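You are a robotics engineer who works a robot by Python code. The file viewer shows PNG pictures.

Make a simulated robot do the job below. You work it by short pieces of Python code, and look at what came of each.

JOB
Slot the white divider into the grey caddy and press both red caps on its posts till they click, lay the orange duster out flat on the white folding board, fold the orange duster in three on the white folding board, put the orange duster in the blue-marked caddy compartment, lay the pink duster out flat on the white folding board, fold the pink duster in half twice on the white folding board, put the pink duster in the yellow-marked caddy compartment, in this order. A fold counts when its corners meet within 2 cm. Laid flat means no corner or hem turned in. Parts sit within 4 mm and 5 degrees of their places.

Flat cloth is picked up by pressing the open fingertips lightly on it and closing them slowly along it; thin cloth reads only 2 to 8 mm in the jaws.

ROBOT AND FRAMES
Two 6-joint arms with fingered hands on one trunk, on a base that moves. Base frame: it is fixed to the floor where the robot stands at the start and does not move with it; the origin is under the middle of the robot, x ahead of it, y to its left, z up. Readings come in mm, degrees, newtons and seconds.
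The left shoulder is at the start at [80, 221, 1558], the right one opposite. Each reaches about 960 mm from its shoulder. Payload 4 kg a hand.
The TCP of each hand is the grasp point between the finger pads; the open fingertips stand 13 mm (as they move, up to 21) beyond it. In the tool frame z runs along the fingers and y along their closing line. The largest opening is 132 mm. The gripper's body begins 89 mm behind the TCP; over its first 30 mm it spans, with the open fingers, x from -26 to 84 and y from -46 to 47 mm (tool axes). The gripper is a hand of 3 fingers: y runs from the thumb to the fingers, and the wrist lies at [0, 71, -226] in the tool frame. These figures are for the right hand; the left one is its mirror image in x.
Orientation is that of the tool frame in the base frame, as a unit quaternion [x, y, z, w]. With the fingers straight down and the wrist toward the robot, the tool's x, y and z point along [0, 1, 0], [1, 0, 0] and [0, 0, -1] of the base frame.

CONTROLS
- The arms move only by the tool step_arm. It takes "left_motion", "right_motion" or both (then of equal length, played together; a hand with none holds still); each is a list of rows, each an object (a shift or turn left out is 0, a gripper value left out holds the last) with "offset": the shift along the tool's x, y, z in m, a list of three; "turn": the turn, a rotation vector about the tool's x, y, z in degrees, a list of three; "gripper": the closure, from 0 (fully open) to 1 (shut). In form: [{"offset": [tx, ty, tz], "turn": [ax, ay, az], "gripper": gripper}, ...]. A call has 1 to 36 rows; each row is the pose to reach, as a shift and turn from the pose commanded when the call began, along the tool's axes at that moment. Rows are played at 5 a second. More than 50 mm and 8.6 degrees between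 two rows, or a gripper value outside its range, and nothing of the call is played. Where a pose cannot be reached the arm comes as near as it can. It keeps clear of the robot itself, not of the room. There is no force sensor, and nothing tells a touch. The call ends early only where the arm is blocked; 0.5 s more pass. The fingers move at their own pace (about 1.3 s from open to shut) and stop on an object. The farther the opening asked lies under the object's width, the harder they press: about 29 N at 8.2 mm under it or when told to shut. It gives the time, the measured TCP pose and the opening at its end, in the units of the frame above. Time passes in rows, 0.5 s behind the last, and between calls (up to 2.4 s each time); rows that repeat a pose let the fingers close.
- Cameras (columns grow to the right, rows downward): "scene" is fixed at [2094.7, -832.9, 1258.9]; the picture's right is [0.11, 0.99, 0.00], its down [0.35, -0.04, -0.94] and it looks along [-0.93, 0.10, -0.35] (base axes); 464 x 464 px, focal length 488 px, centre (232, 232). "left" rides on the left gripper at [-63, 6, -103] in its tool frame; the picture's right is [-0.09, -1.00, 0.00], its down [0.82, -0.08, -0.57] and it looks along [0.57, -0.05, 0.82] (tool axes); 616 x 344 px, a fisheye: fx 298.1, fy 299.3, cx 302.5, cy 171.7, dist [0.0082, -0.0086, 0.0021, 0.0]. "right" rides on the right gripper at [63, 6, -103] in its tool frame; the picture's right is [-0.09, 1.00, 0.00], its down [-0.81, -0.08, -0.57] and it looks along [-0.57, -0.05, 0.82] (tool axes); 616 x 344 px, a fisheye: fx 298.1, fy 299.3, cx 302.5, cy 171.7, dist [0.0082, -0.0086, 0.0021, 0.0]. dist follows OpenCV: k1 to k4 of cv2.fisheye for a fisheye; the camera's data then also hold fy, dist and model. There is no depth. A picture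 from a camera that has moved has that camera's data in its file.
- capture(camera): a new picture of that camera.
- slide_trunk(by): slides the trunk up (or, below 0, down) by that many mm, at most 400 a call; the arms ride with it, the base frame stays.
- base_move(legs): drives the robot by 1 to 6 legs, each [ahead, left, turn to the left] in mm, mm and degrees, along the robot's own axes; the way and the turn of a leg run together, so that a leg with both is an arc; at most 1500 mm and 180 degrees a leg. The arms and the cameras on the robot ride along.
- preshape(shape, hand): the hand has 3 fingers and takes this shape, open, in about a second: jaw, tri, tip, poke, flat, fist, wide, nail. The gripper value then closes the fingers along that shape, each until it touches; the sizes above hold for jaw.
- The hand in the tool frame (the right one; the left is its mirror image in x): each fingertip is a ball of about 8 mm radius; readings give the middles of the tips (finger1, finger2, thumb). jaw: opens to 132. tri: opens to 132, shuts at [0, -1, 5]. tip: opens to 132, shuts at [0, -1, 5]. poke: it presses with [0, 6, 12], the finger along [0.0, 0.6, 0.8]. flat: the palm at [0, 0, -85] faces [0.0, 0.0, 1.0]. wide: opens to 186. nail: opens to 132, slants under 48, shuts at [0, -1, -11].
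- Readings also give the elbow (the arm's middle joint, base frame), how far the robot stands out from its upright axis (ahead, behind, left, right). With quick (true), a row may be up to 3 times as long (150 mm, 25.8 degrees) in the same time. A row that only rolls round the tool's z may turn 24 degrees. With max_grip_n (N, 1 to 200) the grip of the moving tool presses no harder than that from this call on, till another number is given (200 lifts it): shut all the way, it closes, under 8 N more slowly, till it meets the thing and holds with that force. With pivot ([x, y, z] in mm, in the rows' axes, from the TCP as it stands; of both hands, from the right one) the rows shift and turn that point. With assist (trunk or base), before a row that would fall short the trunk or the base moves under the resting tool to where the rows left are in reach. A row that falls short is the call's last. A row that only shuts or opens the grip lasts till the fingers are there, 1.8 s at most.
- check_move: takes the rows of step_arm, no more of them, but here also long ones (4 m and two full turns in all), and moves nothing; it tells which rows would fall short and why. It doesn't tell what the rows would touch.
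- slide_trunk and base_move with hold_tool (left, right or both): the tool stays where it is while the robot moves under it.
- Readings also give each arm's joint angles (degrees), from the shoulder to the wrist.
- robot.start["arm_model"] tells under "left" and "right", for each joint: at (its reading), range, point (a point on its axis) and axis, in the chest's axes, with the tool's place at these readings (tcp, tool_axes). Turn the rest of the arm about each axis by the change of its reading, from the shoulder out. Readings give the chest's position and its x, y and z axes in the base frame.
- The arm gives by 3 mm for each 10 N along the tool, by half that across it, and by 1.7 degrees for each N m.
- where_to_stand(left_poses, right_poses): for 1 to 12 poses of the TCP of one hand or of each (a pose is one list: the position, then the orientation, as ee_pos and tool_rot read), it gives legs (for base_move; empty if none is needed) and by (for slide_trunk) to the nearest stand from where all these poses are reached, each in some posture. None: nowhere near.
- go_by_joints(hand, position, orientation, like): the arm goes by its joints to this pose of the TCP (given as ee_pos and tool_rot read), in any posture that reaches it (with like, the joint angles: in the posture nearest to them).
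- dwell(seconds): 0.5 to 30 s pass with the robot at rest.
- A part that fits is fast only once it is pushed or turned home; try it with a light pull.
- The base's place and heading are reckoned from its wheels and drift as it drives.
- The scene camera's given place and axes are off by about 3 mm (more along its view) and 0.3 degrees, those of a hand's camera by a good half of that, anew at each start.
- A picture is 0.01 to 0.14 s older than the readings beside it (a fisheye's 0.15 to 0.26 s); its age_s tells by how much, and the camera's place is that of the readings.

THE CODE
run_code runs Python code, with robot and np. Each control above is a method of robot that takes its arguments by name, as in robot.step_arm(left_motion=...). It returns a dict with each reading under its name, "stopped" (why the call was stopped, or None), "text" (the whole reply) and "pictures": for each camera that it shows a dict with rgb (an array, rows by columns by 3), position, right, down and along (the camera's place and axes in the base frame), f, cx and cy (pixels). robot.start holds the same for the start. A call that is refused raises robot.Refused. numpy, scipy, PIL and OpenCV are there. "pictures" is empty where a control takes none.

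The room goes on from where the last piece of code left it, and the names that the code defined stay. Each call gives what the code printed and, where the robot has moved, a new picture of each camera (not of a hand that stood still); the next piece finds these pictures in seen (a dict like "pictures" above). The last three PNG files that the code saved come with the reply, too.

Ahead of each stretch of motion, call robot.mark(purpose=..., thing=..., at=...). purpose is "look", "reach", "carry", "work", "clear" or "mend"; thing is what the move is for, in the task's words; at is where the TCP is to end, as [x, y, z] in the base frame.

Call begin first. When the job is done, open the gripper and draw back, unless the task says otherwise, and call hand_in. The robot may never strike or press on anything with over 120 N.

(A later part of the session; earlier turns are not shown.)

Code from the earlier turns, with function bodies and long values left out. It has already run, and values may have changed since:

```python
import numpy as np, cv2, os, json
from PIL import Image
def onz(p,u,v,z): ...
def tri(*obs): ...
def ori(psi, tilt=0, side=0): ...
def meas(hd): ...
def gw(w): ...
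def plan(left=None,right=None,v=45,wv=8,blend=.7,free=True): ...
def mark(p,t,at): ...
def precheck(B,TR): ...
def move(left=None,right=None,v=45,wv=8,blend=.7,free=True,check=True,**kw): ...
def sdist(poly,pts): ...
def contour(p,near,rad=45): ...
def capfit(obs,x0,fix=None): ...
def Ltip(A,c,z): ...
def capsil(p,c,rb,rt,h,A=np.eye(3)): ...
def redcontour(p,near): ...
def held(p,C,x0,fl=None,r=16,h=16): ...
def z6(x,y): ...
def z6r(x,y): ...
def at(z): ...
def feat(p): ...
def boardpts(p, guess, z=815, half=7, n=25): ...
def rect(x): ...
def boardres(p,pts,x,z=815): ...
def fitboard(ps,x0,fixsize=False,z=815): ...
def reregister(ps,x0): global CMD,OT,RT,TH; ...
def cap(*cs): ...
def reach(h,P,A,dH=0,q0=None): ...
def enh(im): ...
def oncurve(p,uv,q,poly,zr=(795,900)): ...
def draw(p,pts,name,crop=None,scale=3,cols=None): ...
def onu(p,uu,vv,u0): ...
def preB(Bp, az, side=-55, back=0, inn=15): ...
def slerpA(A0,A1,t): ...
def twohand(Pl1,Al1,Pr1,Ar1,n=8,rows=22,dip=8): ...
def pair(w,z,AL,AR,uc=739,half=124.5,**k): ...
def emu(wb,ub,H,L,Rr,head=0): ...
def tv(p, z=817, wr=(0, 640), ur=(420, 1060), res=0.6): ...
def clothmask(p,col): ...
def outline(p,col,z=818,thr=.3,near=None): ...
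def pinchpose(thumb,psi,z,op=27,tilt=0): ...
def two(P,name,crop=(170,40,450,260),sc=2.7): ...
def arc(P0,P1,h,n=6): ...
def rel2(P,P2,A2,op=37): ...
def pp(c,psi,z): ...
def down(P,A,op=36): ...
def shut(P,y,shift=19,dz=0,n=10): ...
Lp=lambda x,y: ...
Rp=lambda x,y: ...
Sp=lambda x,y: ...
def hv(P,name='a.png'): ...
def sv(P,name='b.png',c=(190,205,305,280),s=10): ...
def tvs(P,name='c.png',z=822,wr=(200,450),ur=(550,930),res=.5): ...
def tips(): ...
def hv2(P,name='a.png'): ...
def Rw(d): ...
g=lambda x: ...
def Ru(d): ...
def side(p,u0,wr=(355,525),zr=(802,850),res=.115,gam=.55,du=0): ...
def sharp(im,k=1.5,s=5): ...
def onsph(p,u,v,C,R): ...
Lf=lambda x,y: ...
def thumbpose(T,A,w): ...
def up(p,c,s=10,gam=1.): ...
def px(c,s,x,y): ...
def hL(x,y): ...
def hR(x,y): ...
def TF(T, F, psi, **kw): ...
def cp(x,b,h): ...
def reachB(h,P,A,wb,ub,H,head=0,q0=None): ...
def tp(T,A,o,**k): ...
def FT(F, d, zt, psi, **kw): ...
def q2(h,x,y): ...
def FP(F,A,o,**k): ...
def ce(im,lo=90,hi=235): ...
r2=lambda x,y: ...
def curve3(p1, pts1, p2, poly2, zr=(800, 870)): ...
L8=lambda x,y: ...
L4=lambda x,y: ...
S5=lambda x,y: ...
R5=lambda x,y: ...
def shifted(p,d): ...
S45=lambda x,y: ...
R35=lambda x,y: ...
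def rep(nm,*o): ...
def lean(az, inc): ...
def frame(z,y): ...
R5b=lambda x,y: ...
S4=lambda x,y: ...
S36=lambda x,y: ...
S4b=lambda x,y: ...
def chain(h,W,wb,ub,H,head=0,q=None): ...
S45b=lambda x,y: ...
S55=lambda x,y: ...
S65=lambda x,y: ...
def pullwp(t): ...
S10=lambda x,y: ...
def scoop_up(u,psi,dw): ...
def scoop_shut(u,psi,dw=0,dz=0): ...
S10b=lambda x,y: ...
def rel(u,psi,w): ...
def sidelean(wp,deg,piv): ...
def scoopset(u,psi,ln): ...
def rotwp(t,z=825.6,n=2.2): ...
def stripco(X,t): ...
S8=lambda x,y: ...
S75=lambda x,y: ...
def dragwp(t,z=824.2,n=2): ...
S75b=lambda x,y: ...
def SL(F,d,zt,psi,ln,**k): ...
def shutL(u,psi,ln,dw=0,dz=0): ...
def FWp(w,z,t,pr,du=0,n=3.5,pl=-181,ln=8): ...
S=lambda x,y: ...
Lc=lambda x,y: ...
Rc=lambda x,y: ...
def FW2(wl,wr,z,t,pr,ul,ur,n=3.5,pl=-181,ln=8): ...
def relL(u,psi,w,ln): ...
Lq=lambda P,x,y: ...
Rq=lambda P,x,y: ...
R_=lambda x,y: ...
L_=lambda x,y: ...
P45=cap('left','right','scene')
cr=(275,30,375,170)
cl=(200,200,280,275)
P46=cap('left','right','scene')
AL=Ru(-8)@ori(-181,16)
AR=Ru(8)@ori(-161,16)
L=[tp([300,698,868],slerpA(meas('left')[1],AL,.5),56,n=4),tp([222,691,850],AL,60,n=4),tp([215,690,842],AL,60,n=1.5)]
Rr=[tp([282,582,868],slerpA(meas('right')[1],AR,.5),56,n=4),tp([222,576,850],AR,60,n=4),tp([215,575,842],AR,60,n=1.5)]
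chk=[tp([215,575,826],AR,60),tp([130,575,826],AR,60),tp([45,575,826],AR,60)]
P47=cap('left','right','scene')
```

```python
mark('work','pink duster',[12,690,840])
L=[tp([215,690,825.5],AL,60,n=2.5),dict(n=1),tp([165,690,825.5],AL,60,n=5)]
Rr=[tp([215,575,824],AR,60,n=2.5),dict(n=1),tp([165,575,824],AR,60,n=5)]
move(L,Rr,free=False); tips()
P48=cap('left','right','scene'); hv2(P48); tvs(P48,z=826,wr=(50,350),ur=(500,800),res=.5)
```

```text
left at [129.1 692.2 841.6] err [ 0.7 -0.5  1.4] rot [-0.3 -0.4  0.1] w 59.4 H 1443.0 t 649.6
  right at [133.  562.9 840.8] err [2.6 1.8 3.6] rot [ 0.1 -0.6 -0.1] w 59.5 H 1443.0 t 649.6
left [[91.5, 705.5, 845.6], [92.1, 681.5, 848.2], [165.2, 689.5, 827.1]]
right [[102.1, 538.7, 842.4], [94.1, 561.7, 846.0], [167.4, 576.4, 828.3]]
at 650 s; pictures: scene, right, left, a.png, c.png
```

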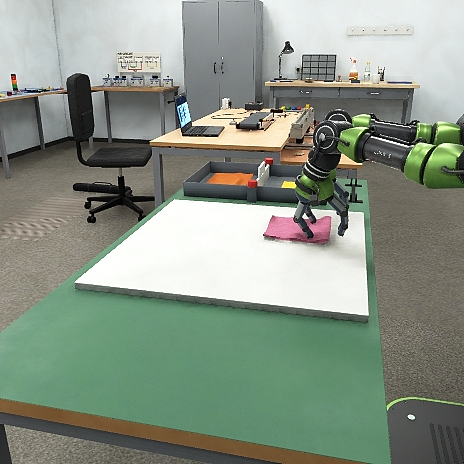

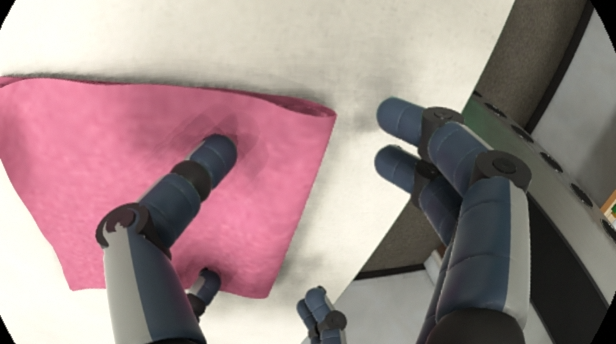

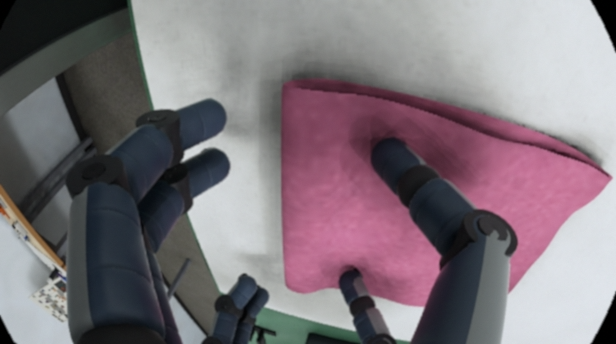

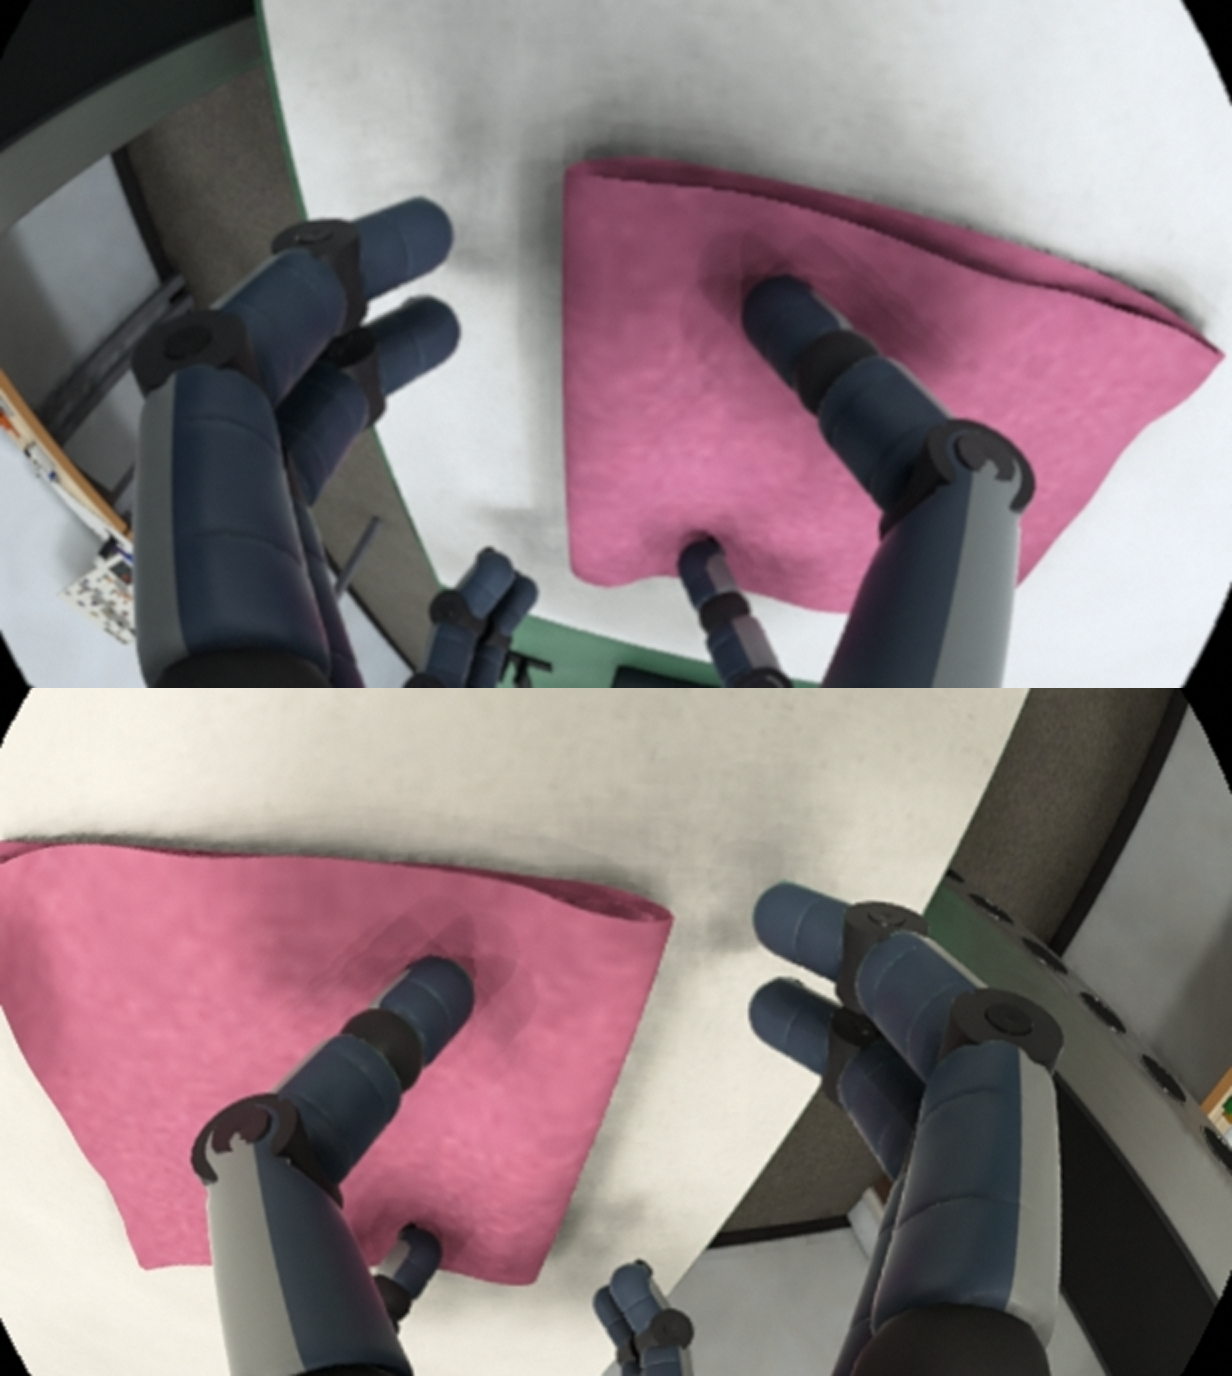

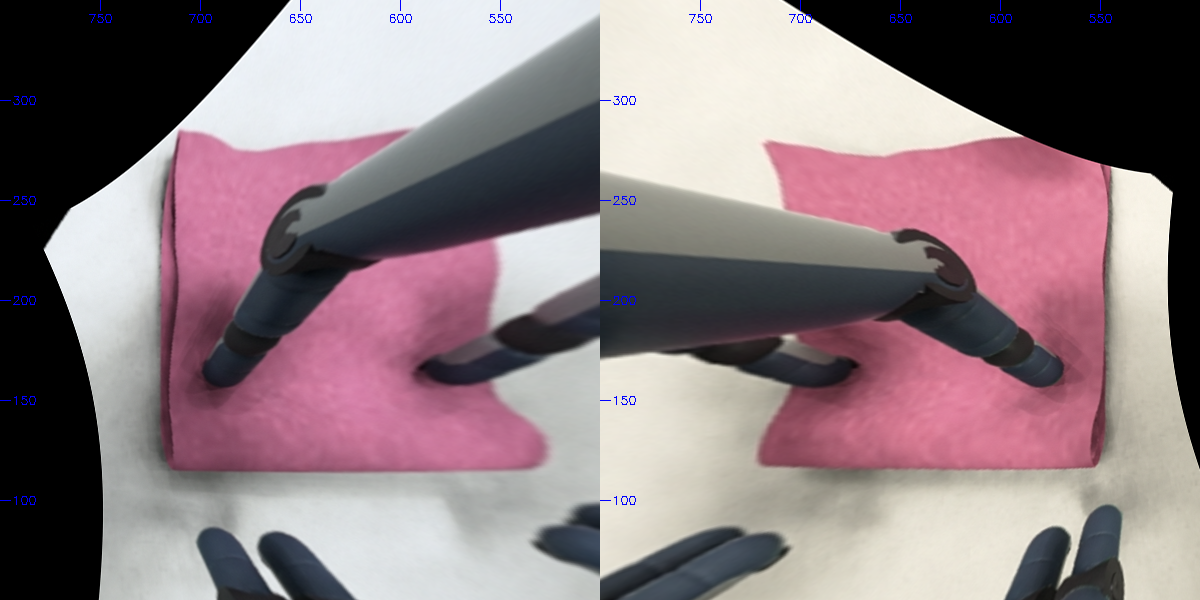

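```python
L=[tp([40,690,825.5],AL,60,n=10)]
Rr=[tp([38,575,824.5],AR,60,n=10)]
move(L,Rr,free=False); tips()
P49=cap('left','right','scene'); hv2(P49); tvs(P49,z=822,wr=(-60,240),ur=(500,800),res=.5)
c=(290,190,400,270); Image.fromarray(up(P49['scene'],c,11)).save('b.png')
```

```text
left at [  4.1 692.1 842.4] err [ 0.7 -0.6  2.2] rot [-0.1 -0.   0. ] w 59.7 H 1444.0 t 652.4
  right at [  5.9 562.7 840.8] err [2.5 1.5 3.1] rot [ 0.3 -0.4  0. ] w 58.5 H 1444.0 t 652.4
left [[-33.5, 705.5, 846.7], [-32.9, 681.4, 849.2], [40.0, 689.4, 827.6]]
right [[-24.9, 538.4, 842.4], [-33.0, 561.4, 846.1], [39.4, 576.9, 828.0]]
at 652 s; pictures: scene, right, left, a.png, c.png, b.png
```

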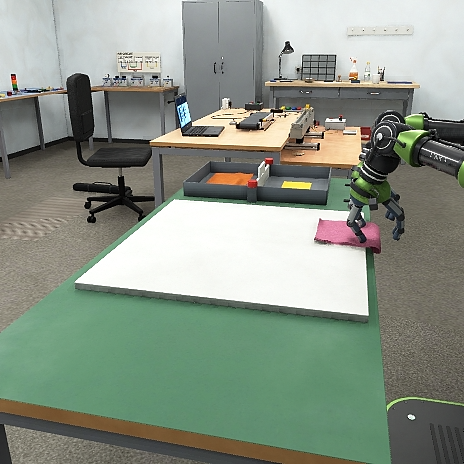

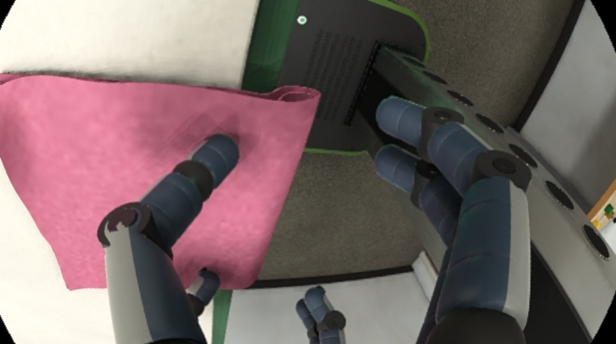

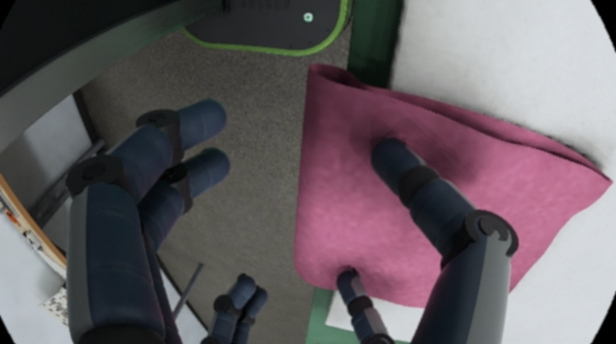

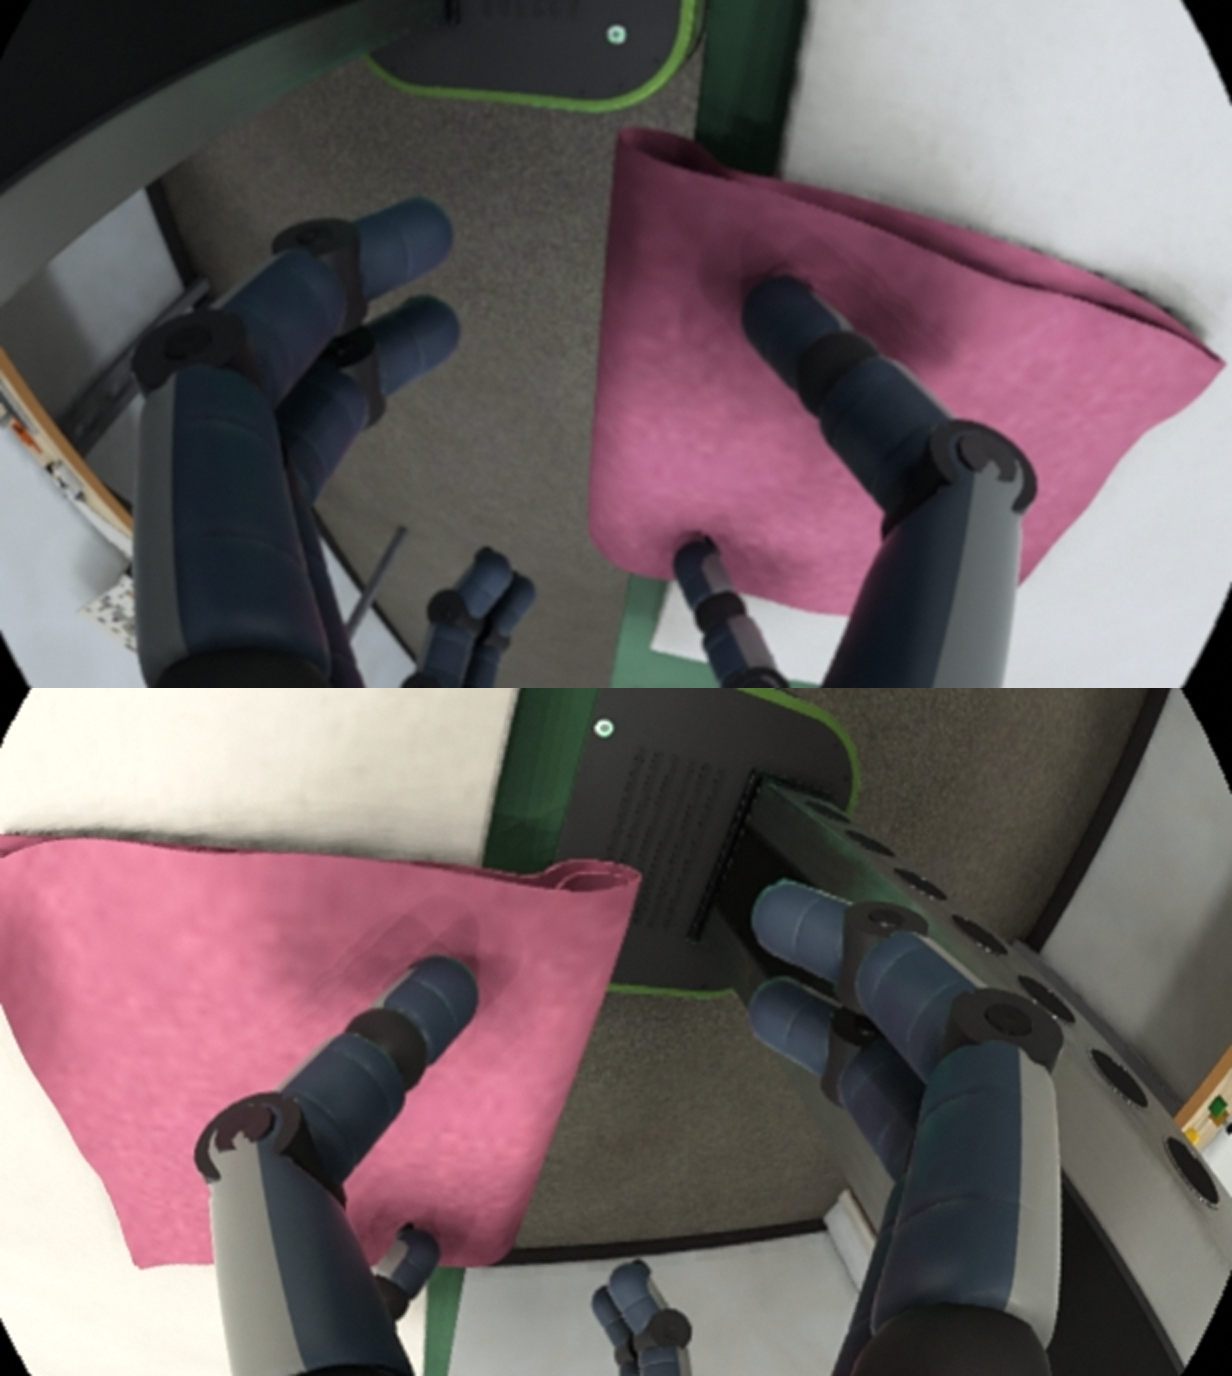

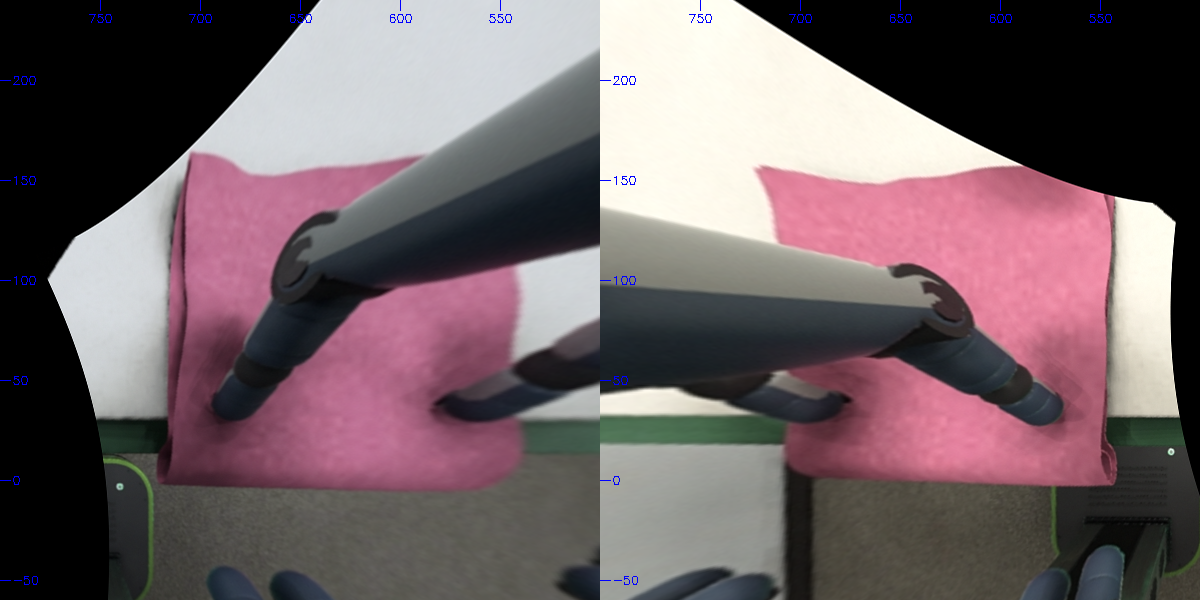

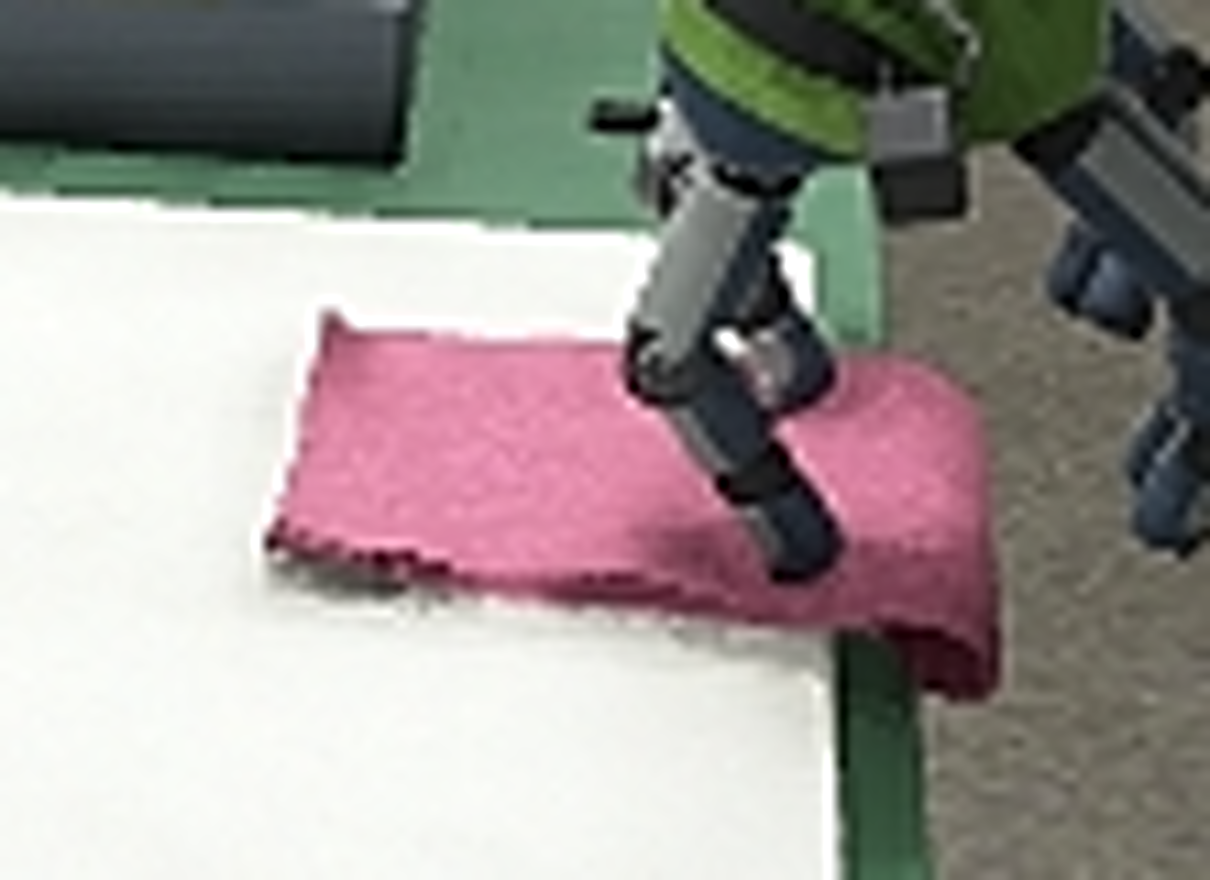

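```python
uL,uR,pL,pR=690,571,-181,-161
L=[tp([42,690,841],AL,62,n=1.5),SL([-34,uL,826],98,843,pL,-8,n=3),SL([-27,uL,784],112,843,pL,-8,n=4),SL([0,uL,780],110,841,pL,-8,n=3)]
Rr=[tp([41,576,840],AR,62,n=1.5),SL([-34,uR-12,826],98,842,pR,8,n=3),SL([-29,uR-4,784],112,842,pR,8,n=4),SL([-3.5,uR,780],110,840,pR,8,n=3)]
print(chain('left',L,-303,745,1444)); print(chain('right',Rr,-303,745,1444))
B_,TR_=plan(L,Rr,free=False); print(precheck(B_,TR_)[0], len(TR_['left']))
```

```text
[([-47, -9, 108, -12, -78, -132], 0.0), ([-61, -16, 108, -43, -64, -106], 0.0), ([-71, -17, 98, -70, -65, -81], 0.0), ([-66, -16, 96, -71, -61, -82], 0.0)]
[([-2, -24, 121, 15, -73, 163], 0.0), ([5, -37, 121, 36, -42, 141], 0.0), ([12, -41, 110, 85, -31, 91], 0.0), ([8, -37, 107, 87, -28, 91], 0.0)]
True 14
at 652 s; pictures: scene
```

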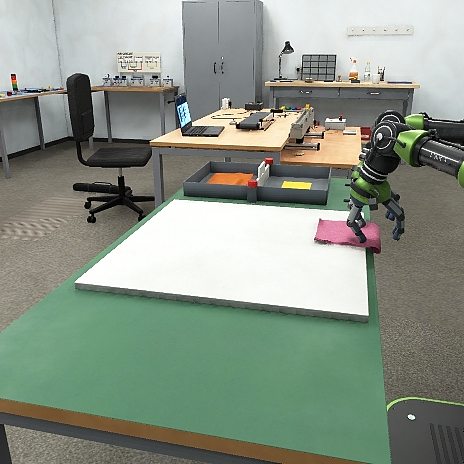

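```python
mark('reach','pink duster',[54,690,812])
move(L,Rr,free=False); tips()
P50=cap('left','right','scene'); hv2(P50); Image.fromarray(up(P50['scene'],c,11)).save('b.png')
```

```text
left at [ 52.9 694.  814.1] err [ 0.5  0.1 -0.1] rot [-0.   0.3 -0. ] w 110.1 H 1444.0 t 655.6
  right at [ 46.3 584.3 818.2] err [0.2 1.1 2.2] rot [0.  0.2 0.1] w 107.6 H 1444.0 t 655.6
left [[1.5, 702.0, 778.8], [1.2, 678.4, 781.5], [111.2, 696.5, 841.6]]
right [[0.6, 560.7, 781.0], [-6.8, 583.3, 784.0], [100.8, 598.9, 846.9]]
at 656 s; pictures: scene, right, left, a.png, b.png
```

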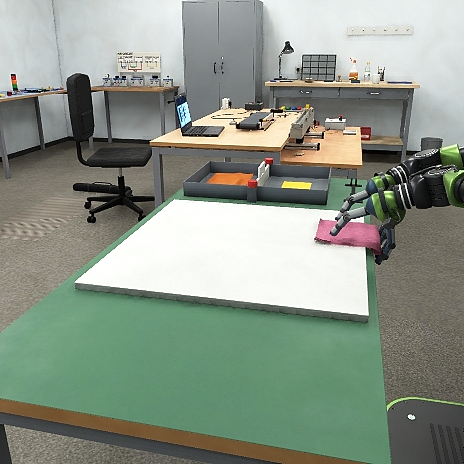

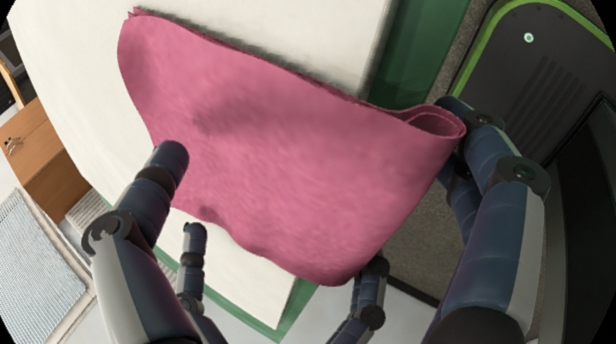

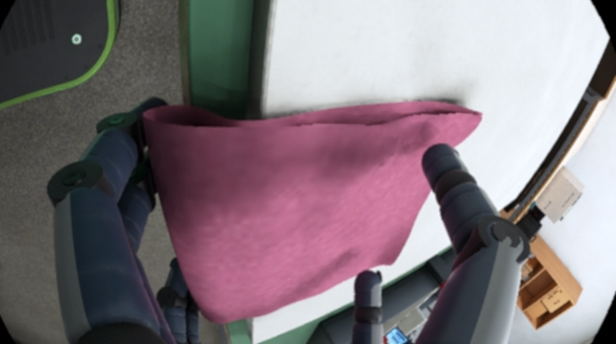

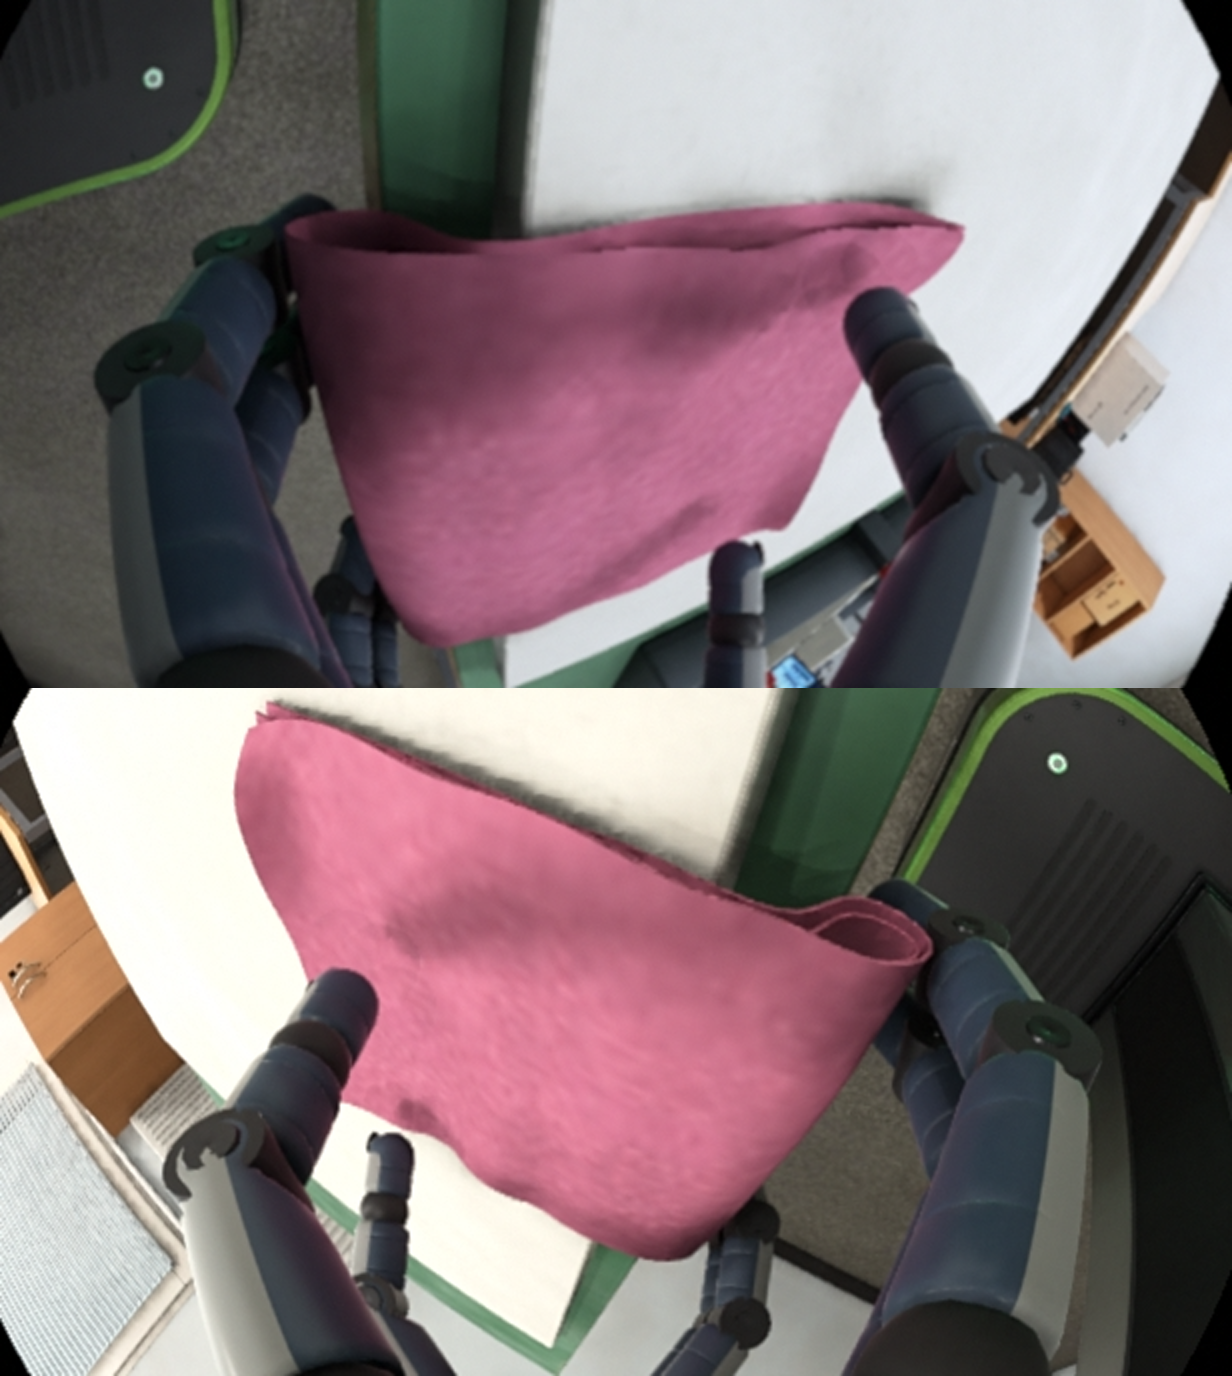

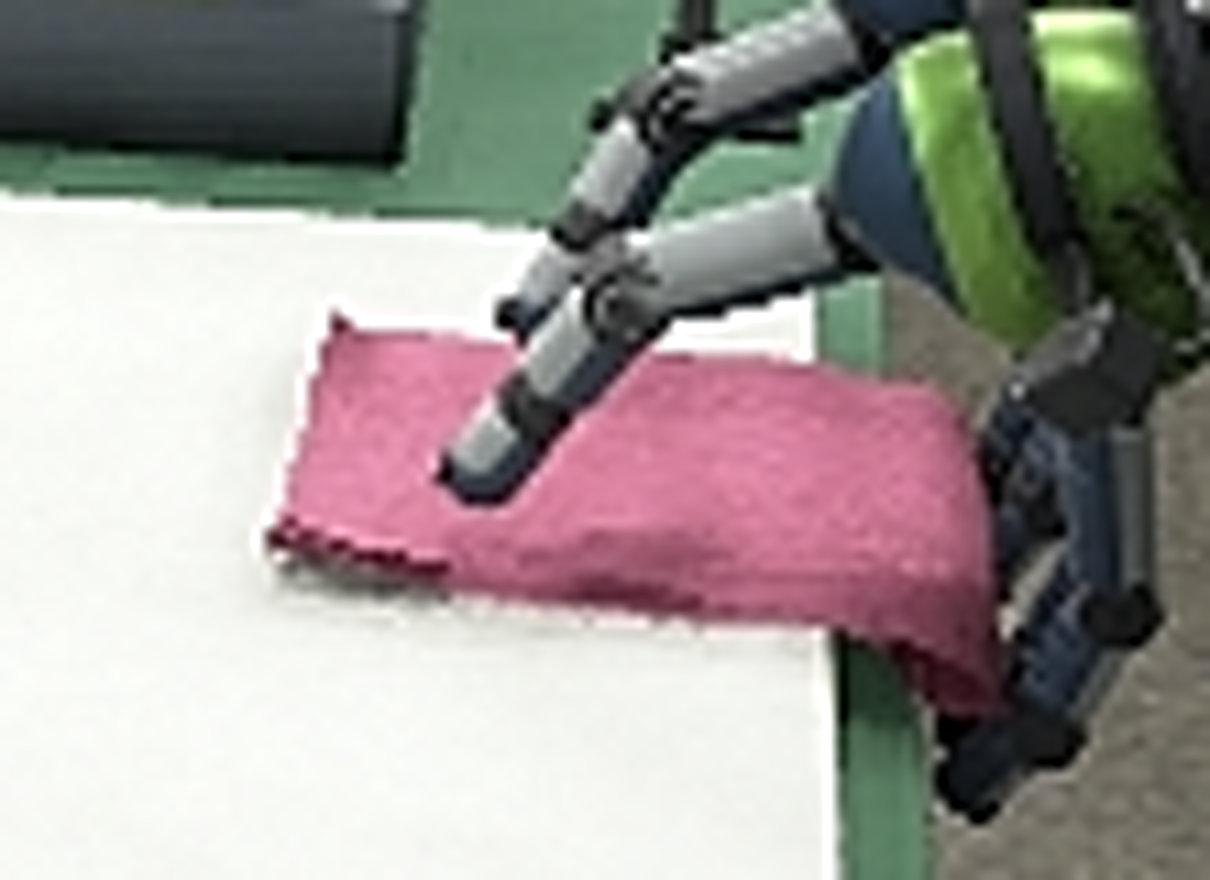

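```python
L=[SL([0,uL,801],102,843,pL,-8,n=2.5),SL([3,uL,816],82,845,pL,-8,n=2.5),SL([7,uL,824],52,846,pL,-8,n=2.5)]
Rr=[SL([-3.5,uR,800],102,841,pR,8,n=2.5),SL([0.5,uR,815],82,843,pR,8,n=2.5),SL([5,uR,823],54,844,pR,8,n=2.5)]
print(chain('right',Rr,-303,745,1444))
move(L,Rr,free=False); tips()
P51=cap('left','right','scene'); hv2(P51); Image.fromarray(up(P51['scene'],c,11)).save('b.png')
```

```text
[([5, -37, 113, 62, -29, 117], 0.0), ([5, -37, 116, 52, -32, 127], 0.0), ([8, -39, 116, 60, -32, 117], 0.0)]
  left at [ 29.1 691.1 838.1] err [-1.8 -0.6 -1. ] rot [0.  0.1 0.4] w 38.9 H 1444.0 t 658.8
  right at [ 28.1 578.7 839.5] err [-0.5  1.6  0.8] rot [0.1 0.1 0. ] w 39.3 H 1444.0 t 658.8
left [[6.6, 701.0, 822.1], [4.8, 677.7, 824.8], [57.5, 692.6, 845.6]]
right [[8.7, 561.2, 821.3], [0.7, 583.7, 824.4], [55.5, 587.8, 847.5]]
at 659 s; pictures: scene, right, left, a.png, b.png
```

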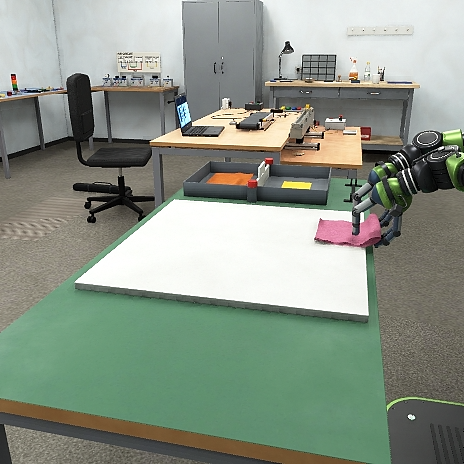

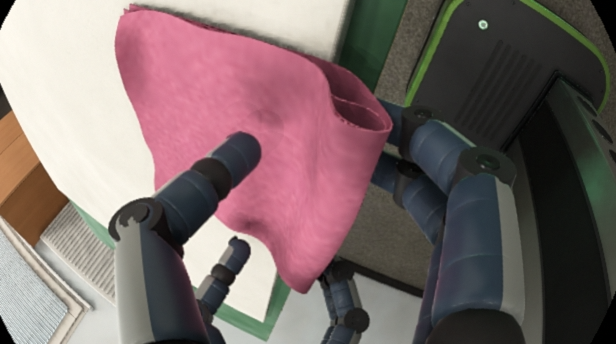

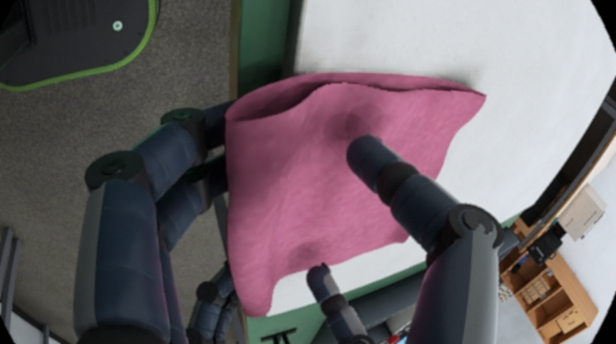

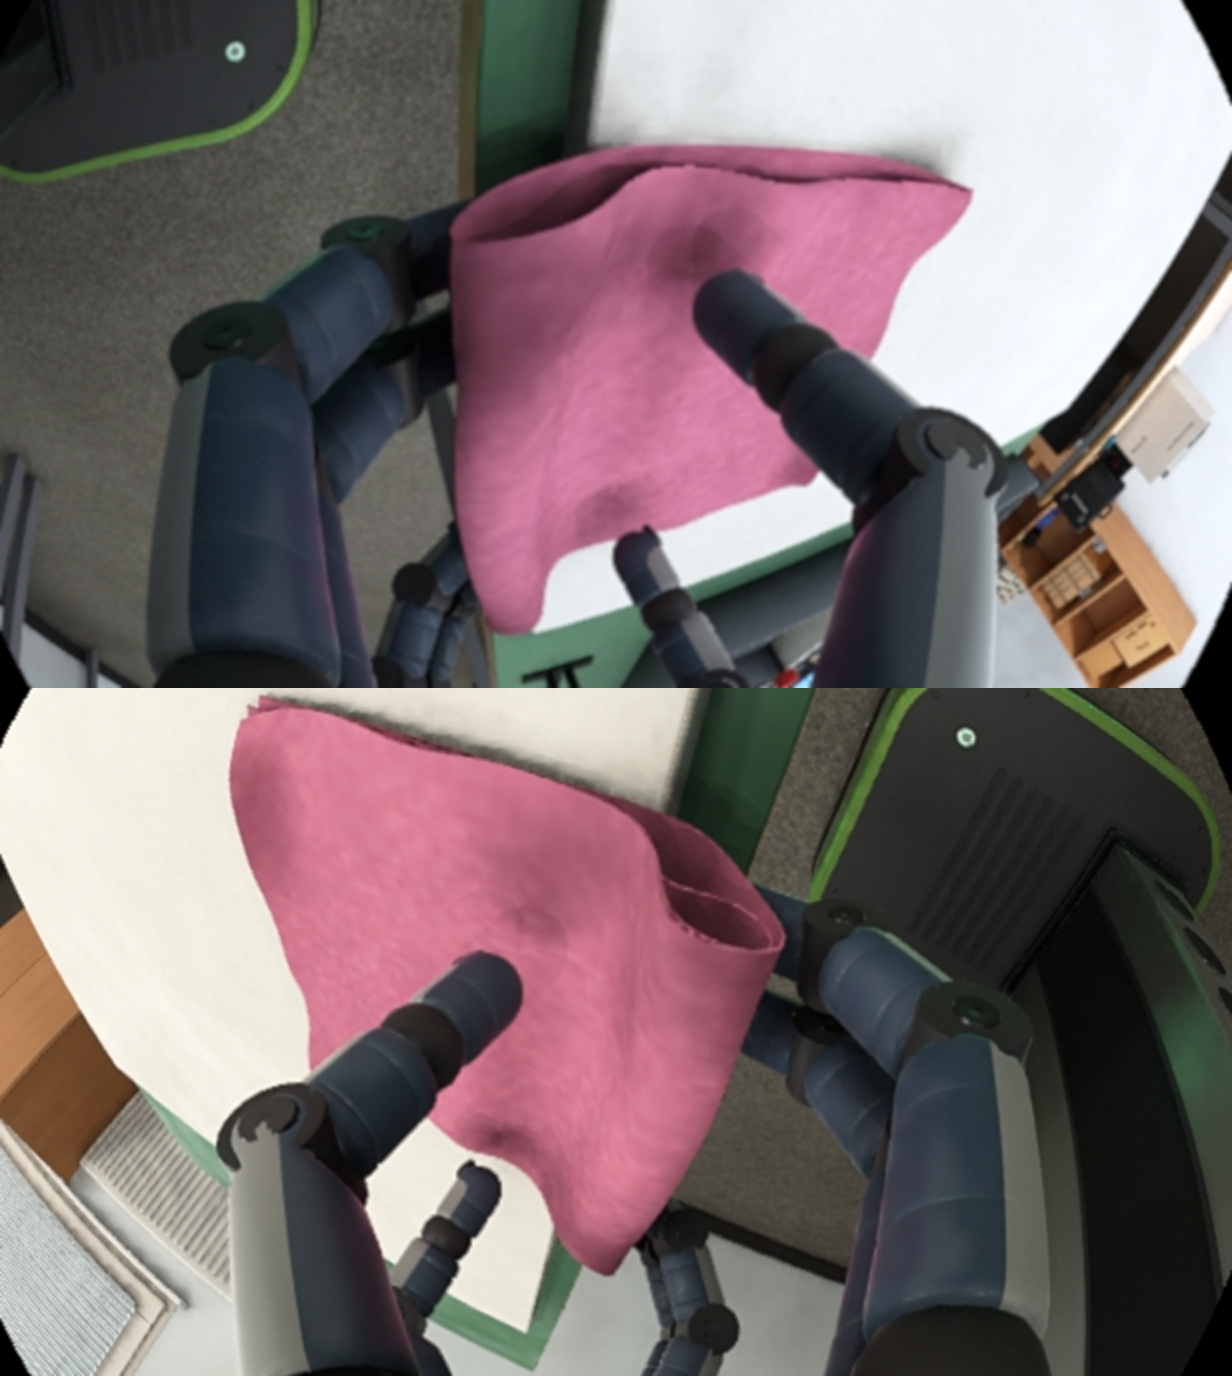

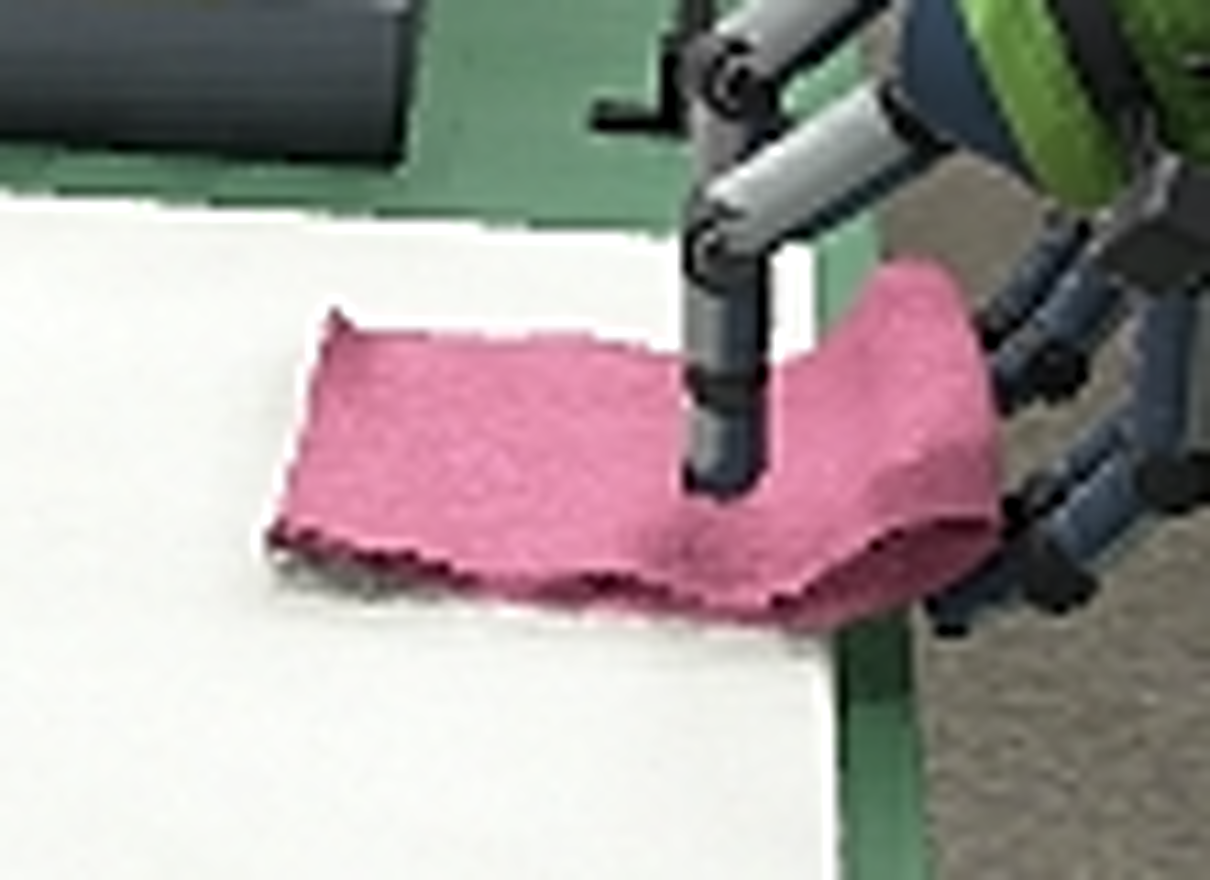

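```python
def shut2(u,psi,ln,dw=0,dz=0):
    y=np.array([np.cos(np.radians(psi)),np.sin(np.radians(psi))]); c_=np.array([18+dw,u])-y*13
    return [SL([10+dw,u,826+dz],33,838+dz,psi,ln,n=2.5),SL([18+dw,u,829+dz],24,835+dz,psi,ln,n=2),dict(p=[*c_,838+dz],A=Ru(ln)@ori(psi,-5),g=1,n=2.5),dict(n=2)]
L=shut2(uL,pL,-8,0.5,0); Rr=shut2(uR,pR,8,0,-1)
move(L,Rr,free=False); tips()
P52=cap('left','right','scene'); hv2(P52); Image.fromarray(up(P52['scene'],c,11)).save('b.png')
```

```text
left at [ 30.2 688.1 839. ] err [-1.3 -1.7  1. ] rot [-0.2  0.2 -0. ] w 5.7 H 1444.0 t 661.5
  right at [ 31.  576.4 837.3] err [0.7 1.2 0.3] rot [ 0.1  0.1 -0.1] w 0.0 H 1444.0 t 661.5
left [[22.4, 699.1, 832.6], [21.4, 675.8, 835.7], [39.5, 687.8, 837.6]]
right [[29.3, 565.1, 827.9], [20.7, 586.4, 831.8], [39.4, 580.2, 833.0]]
at 661 s; pictures: scene, right, left, a.png, b.png
```

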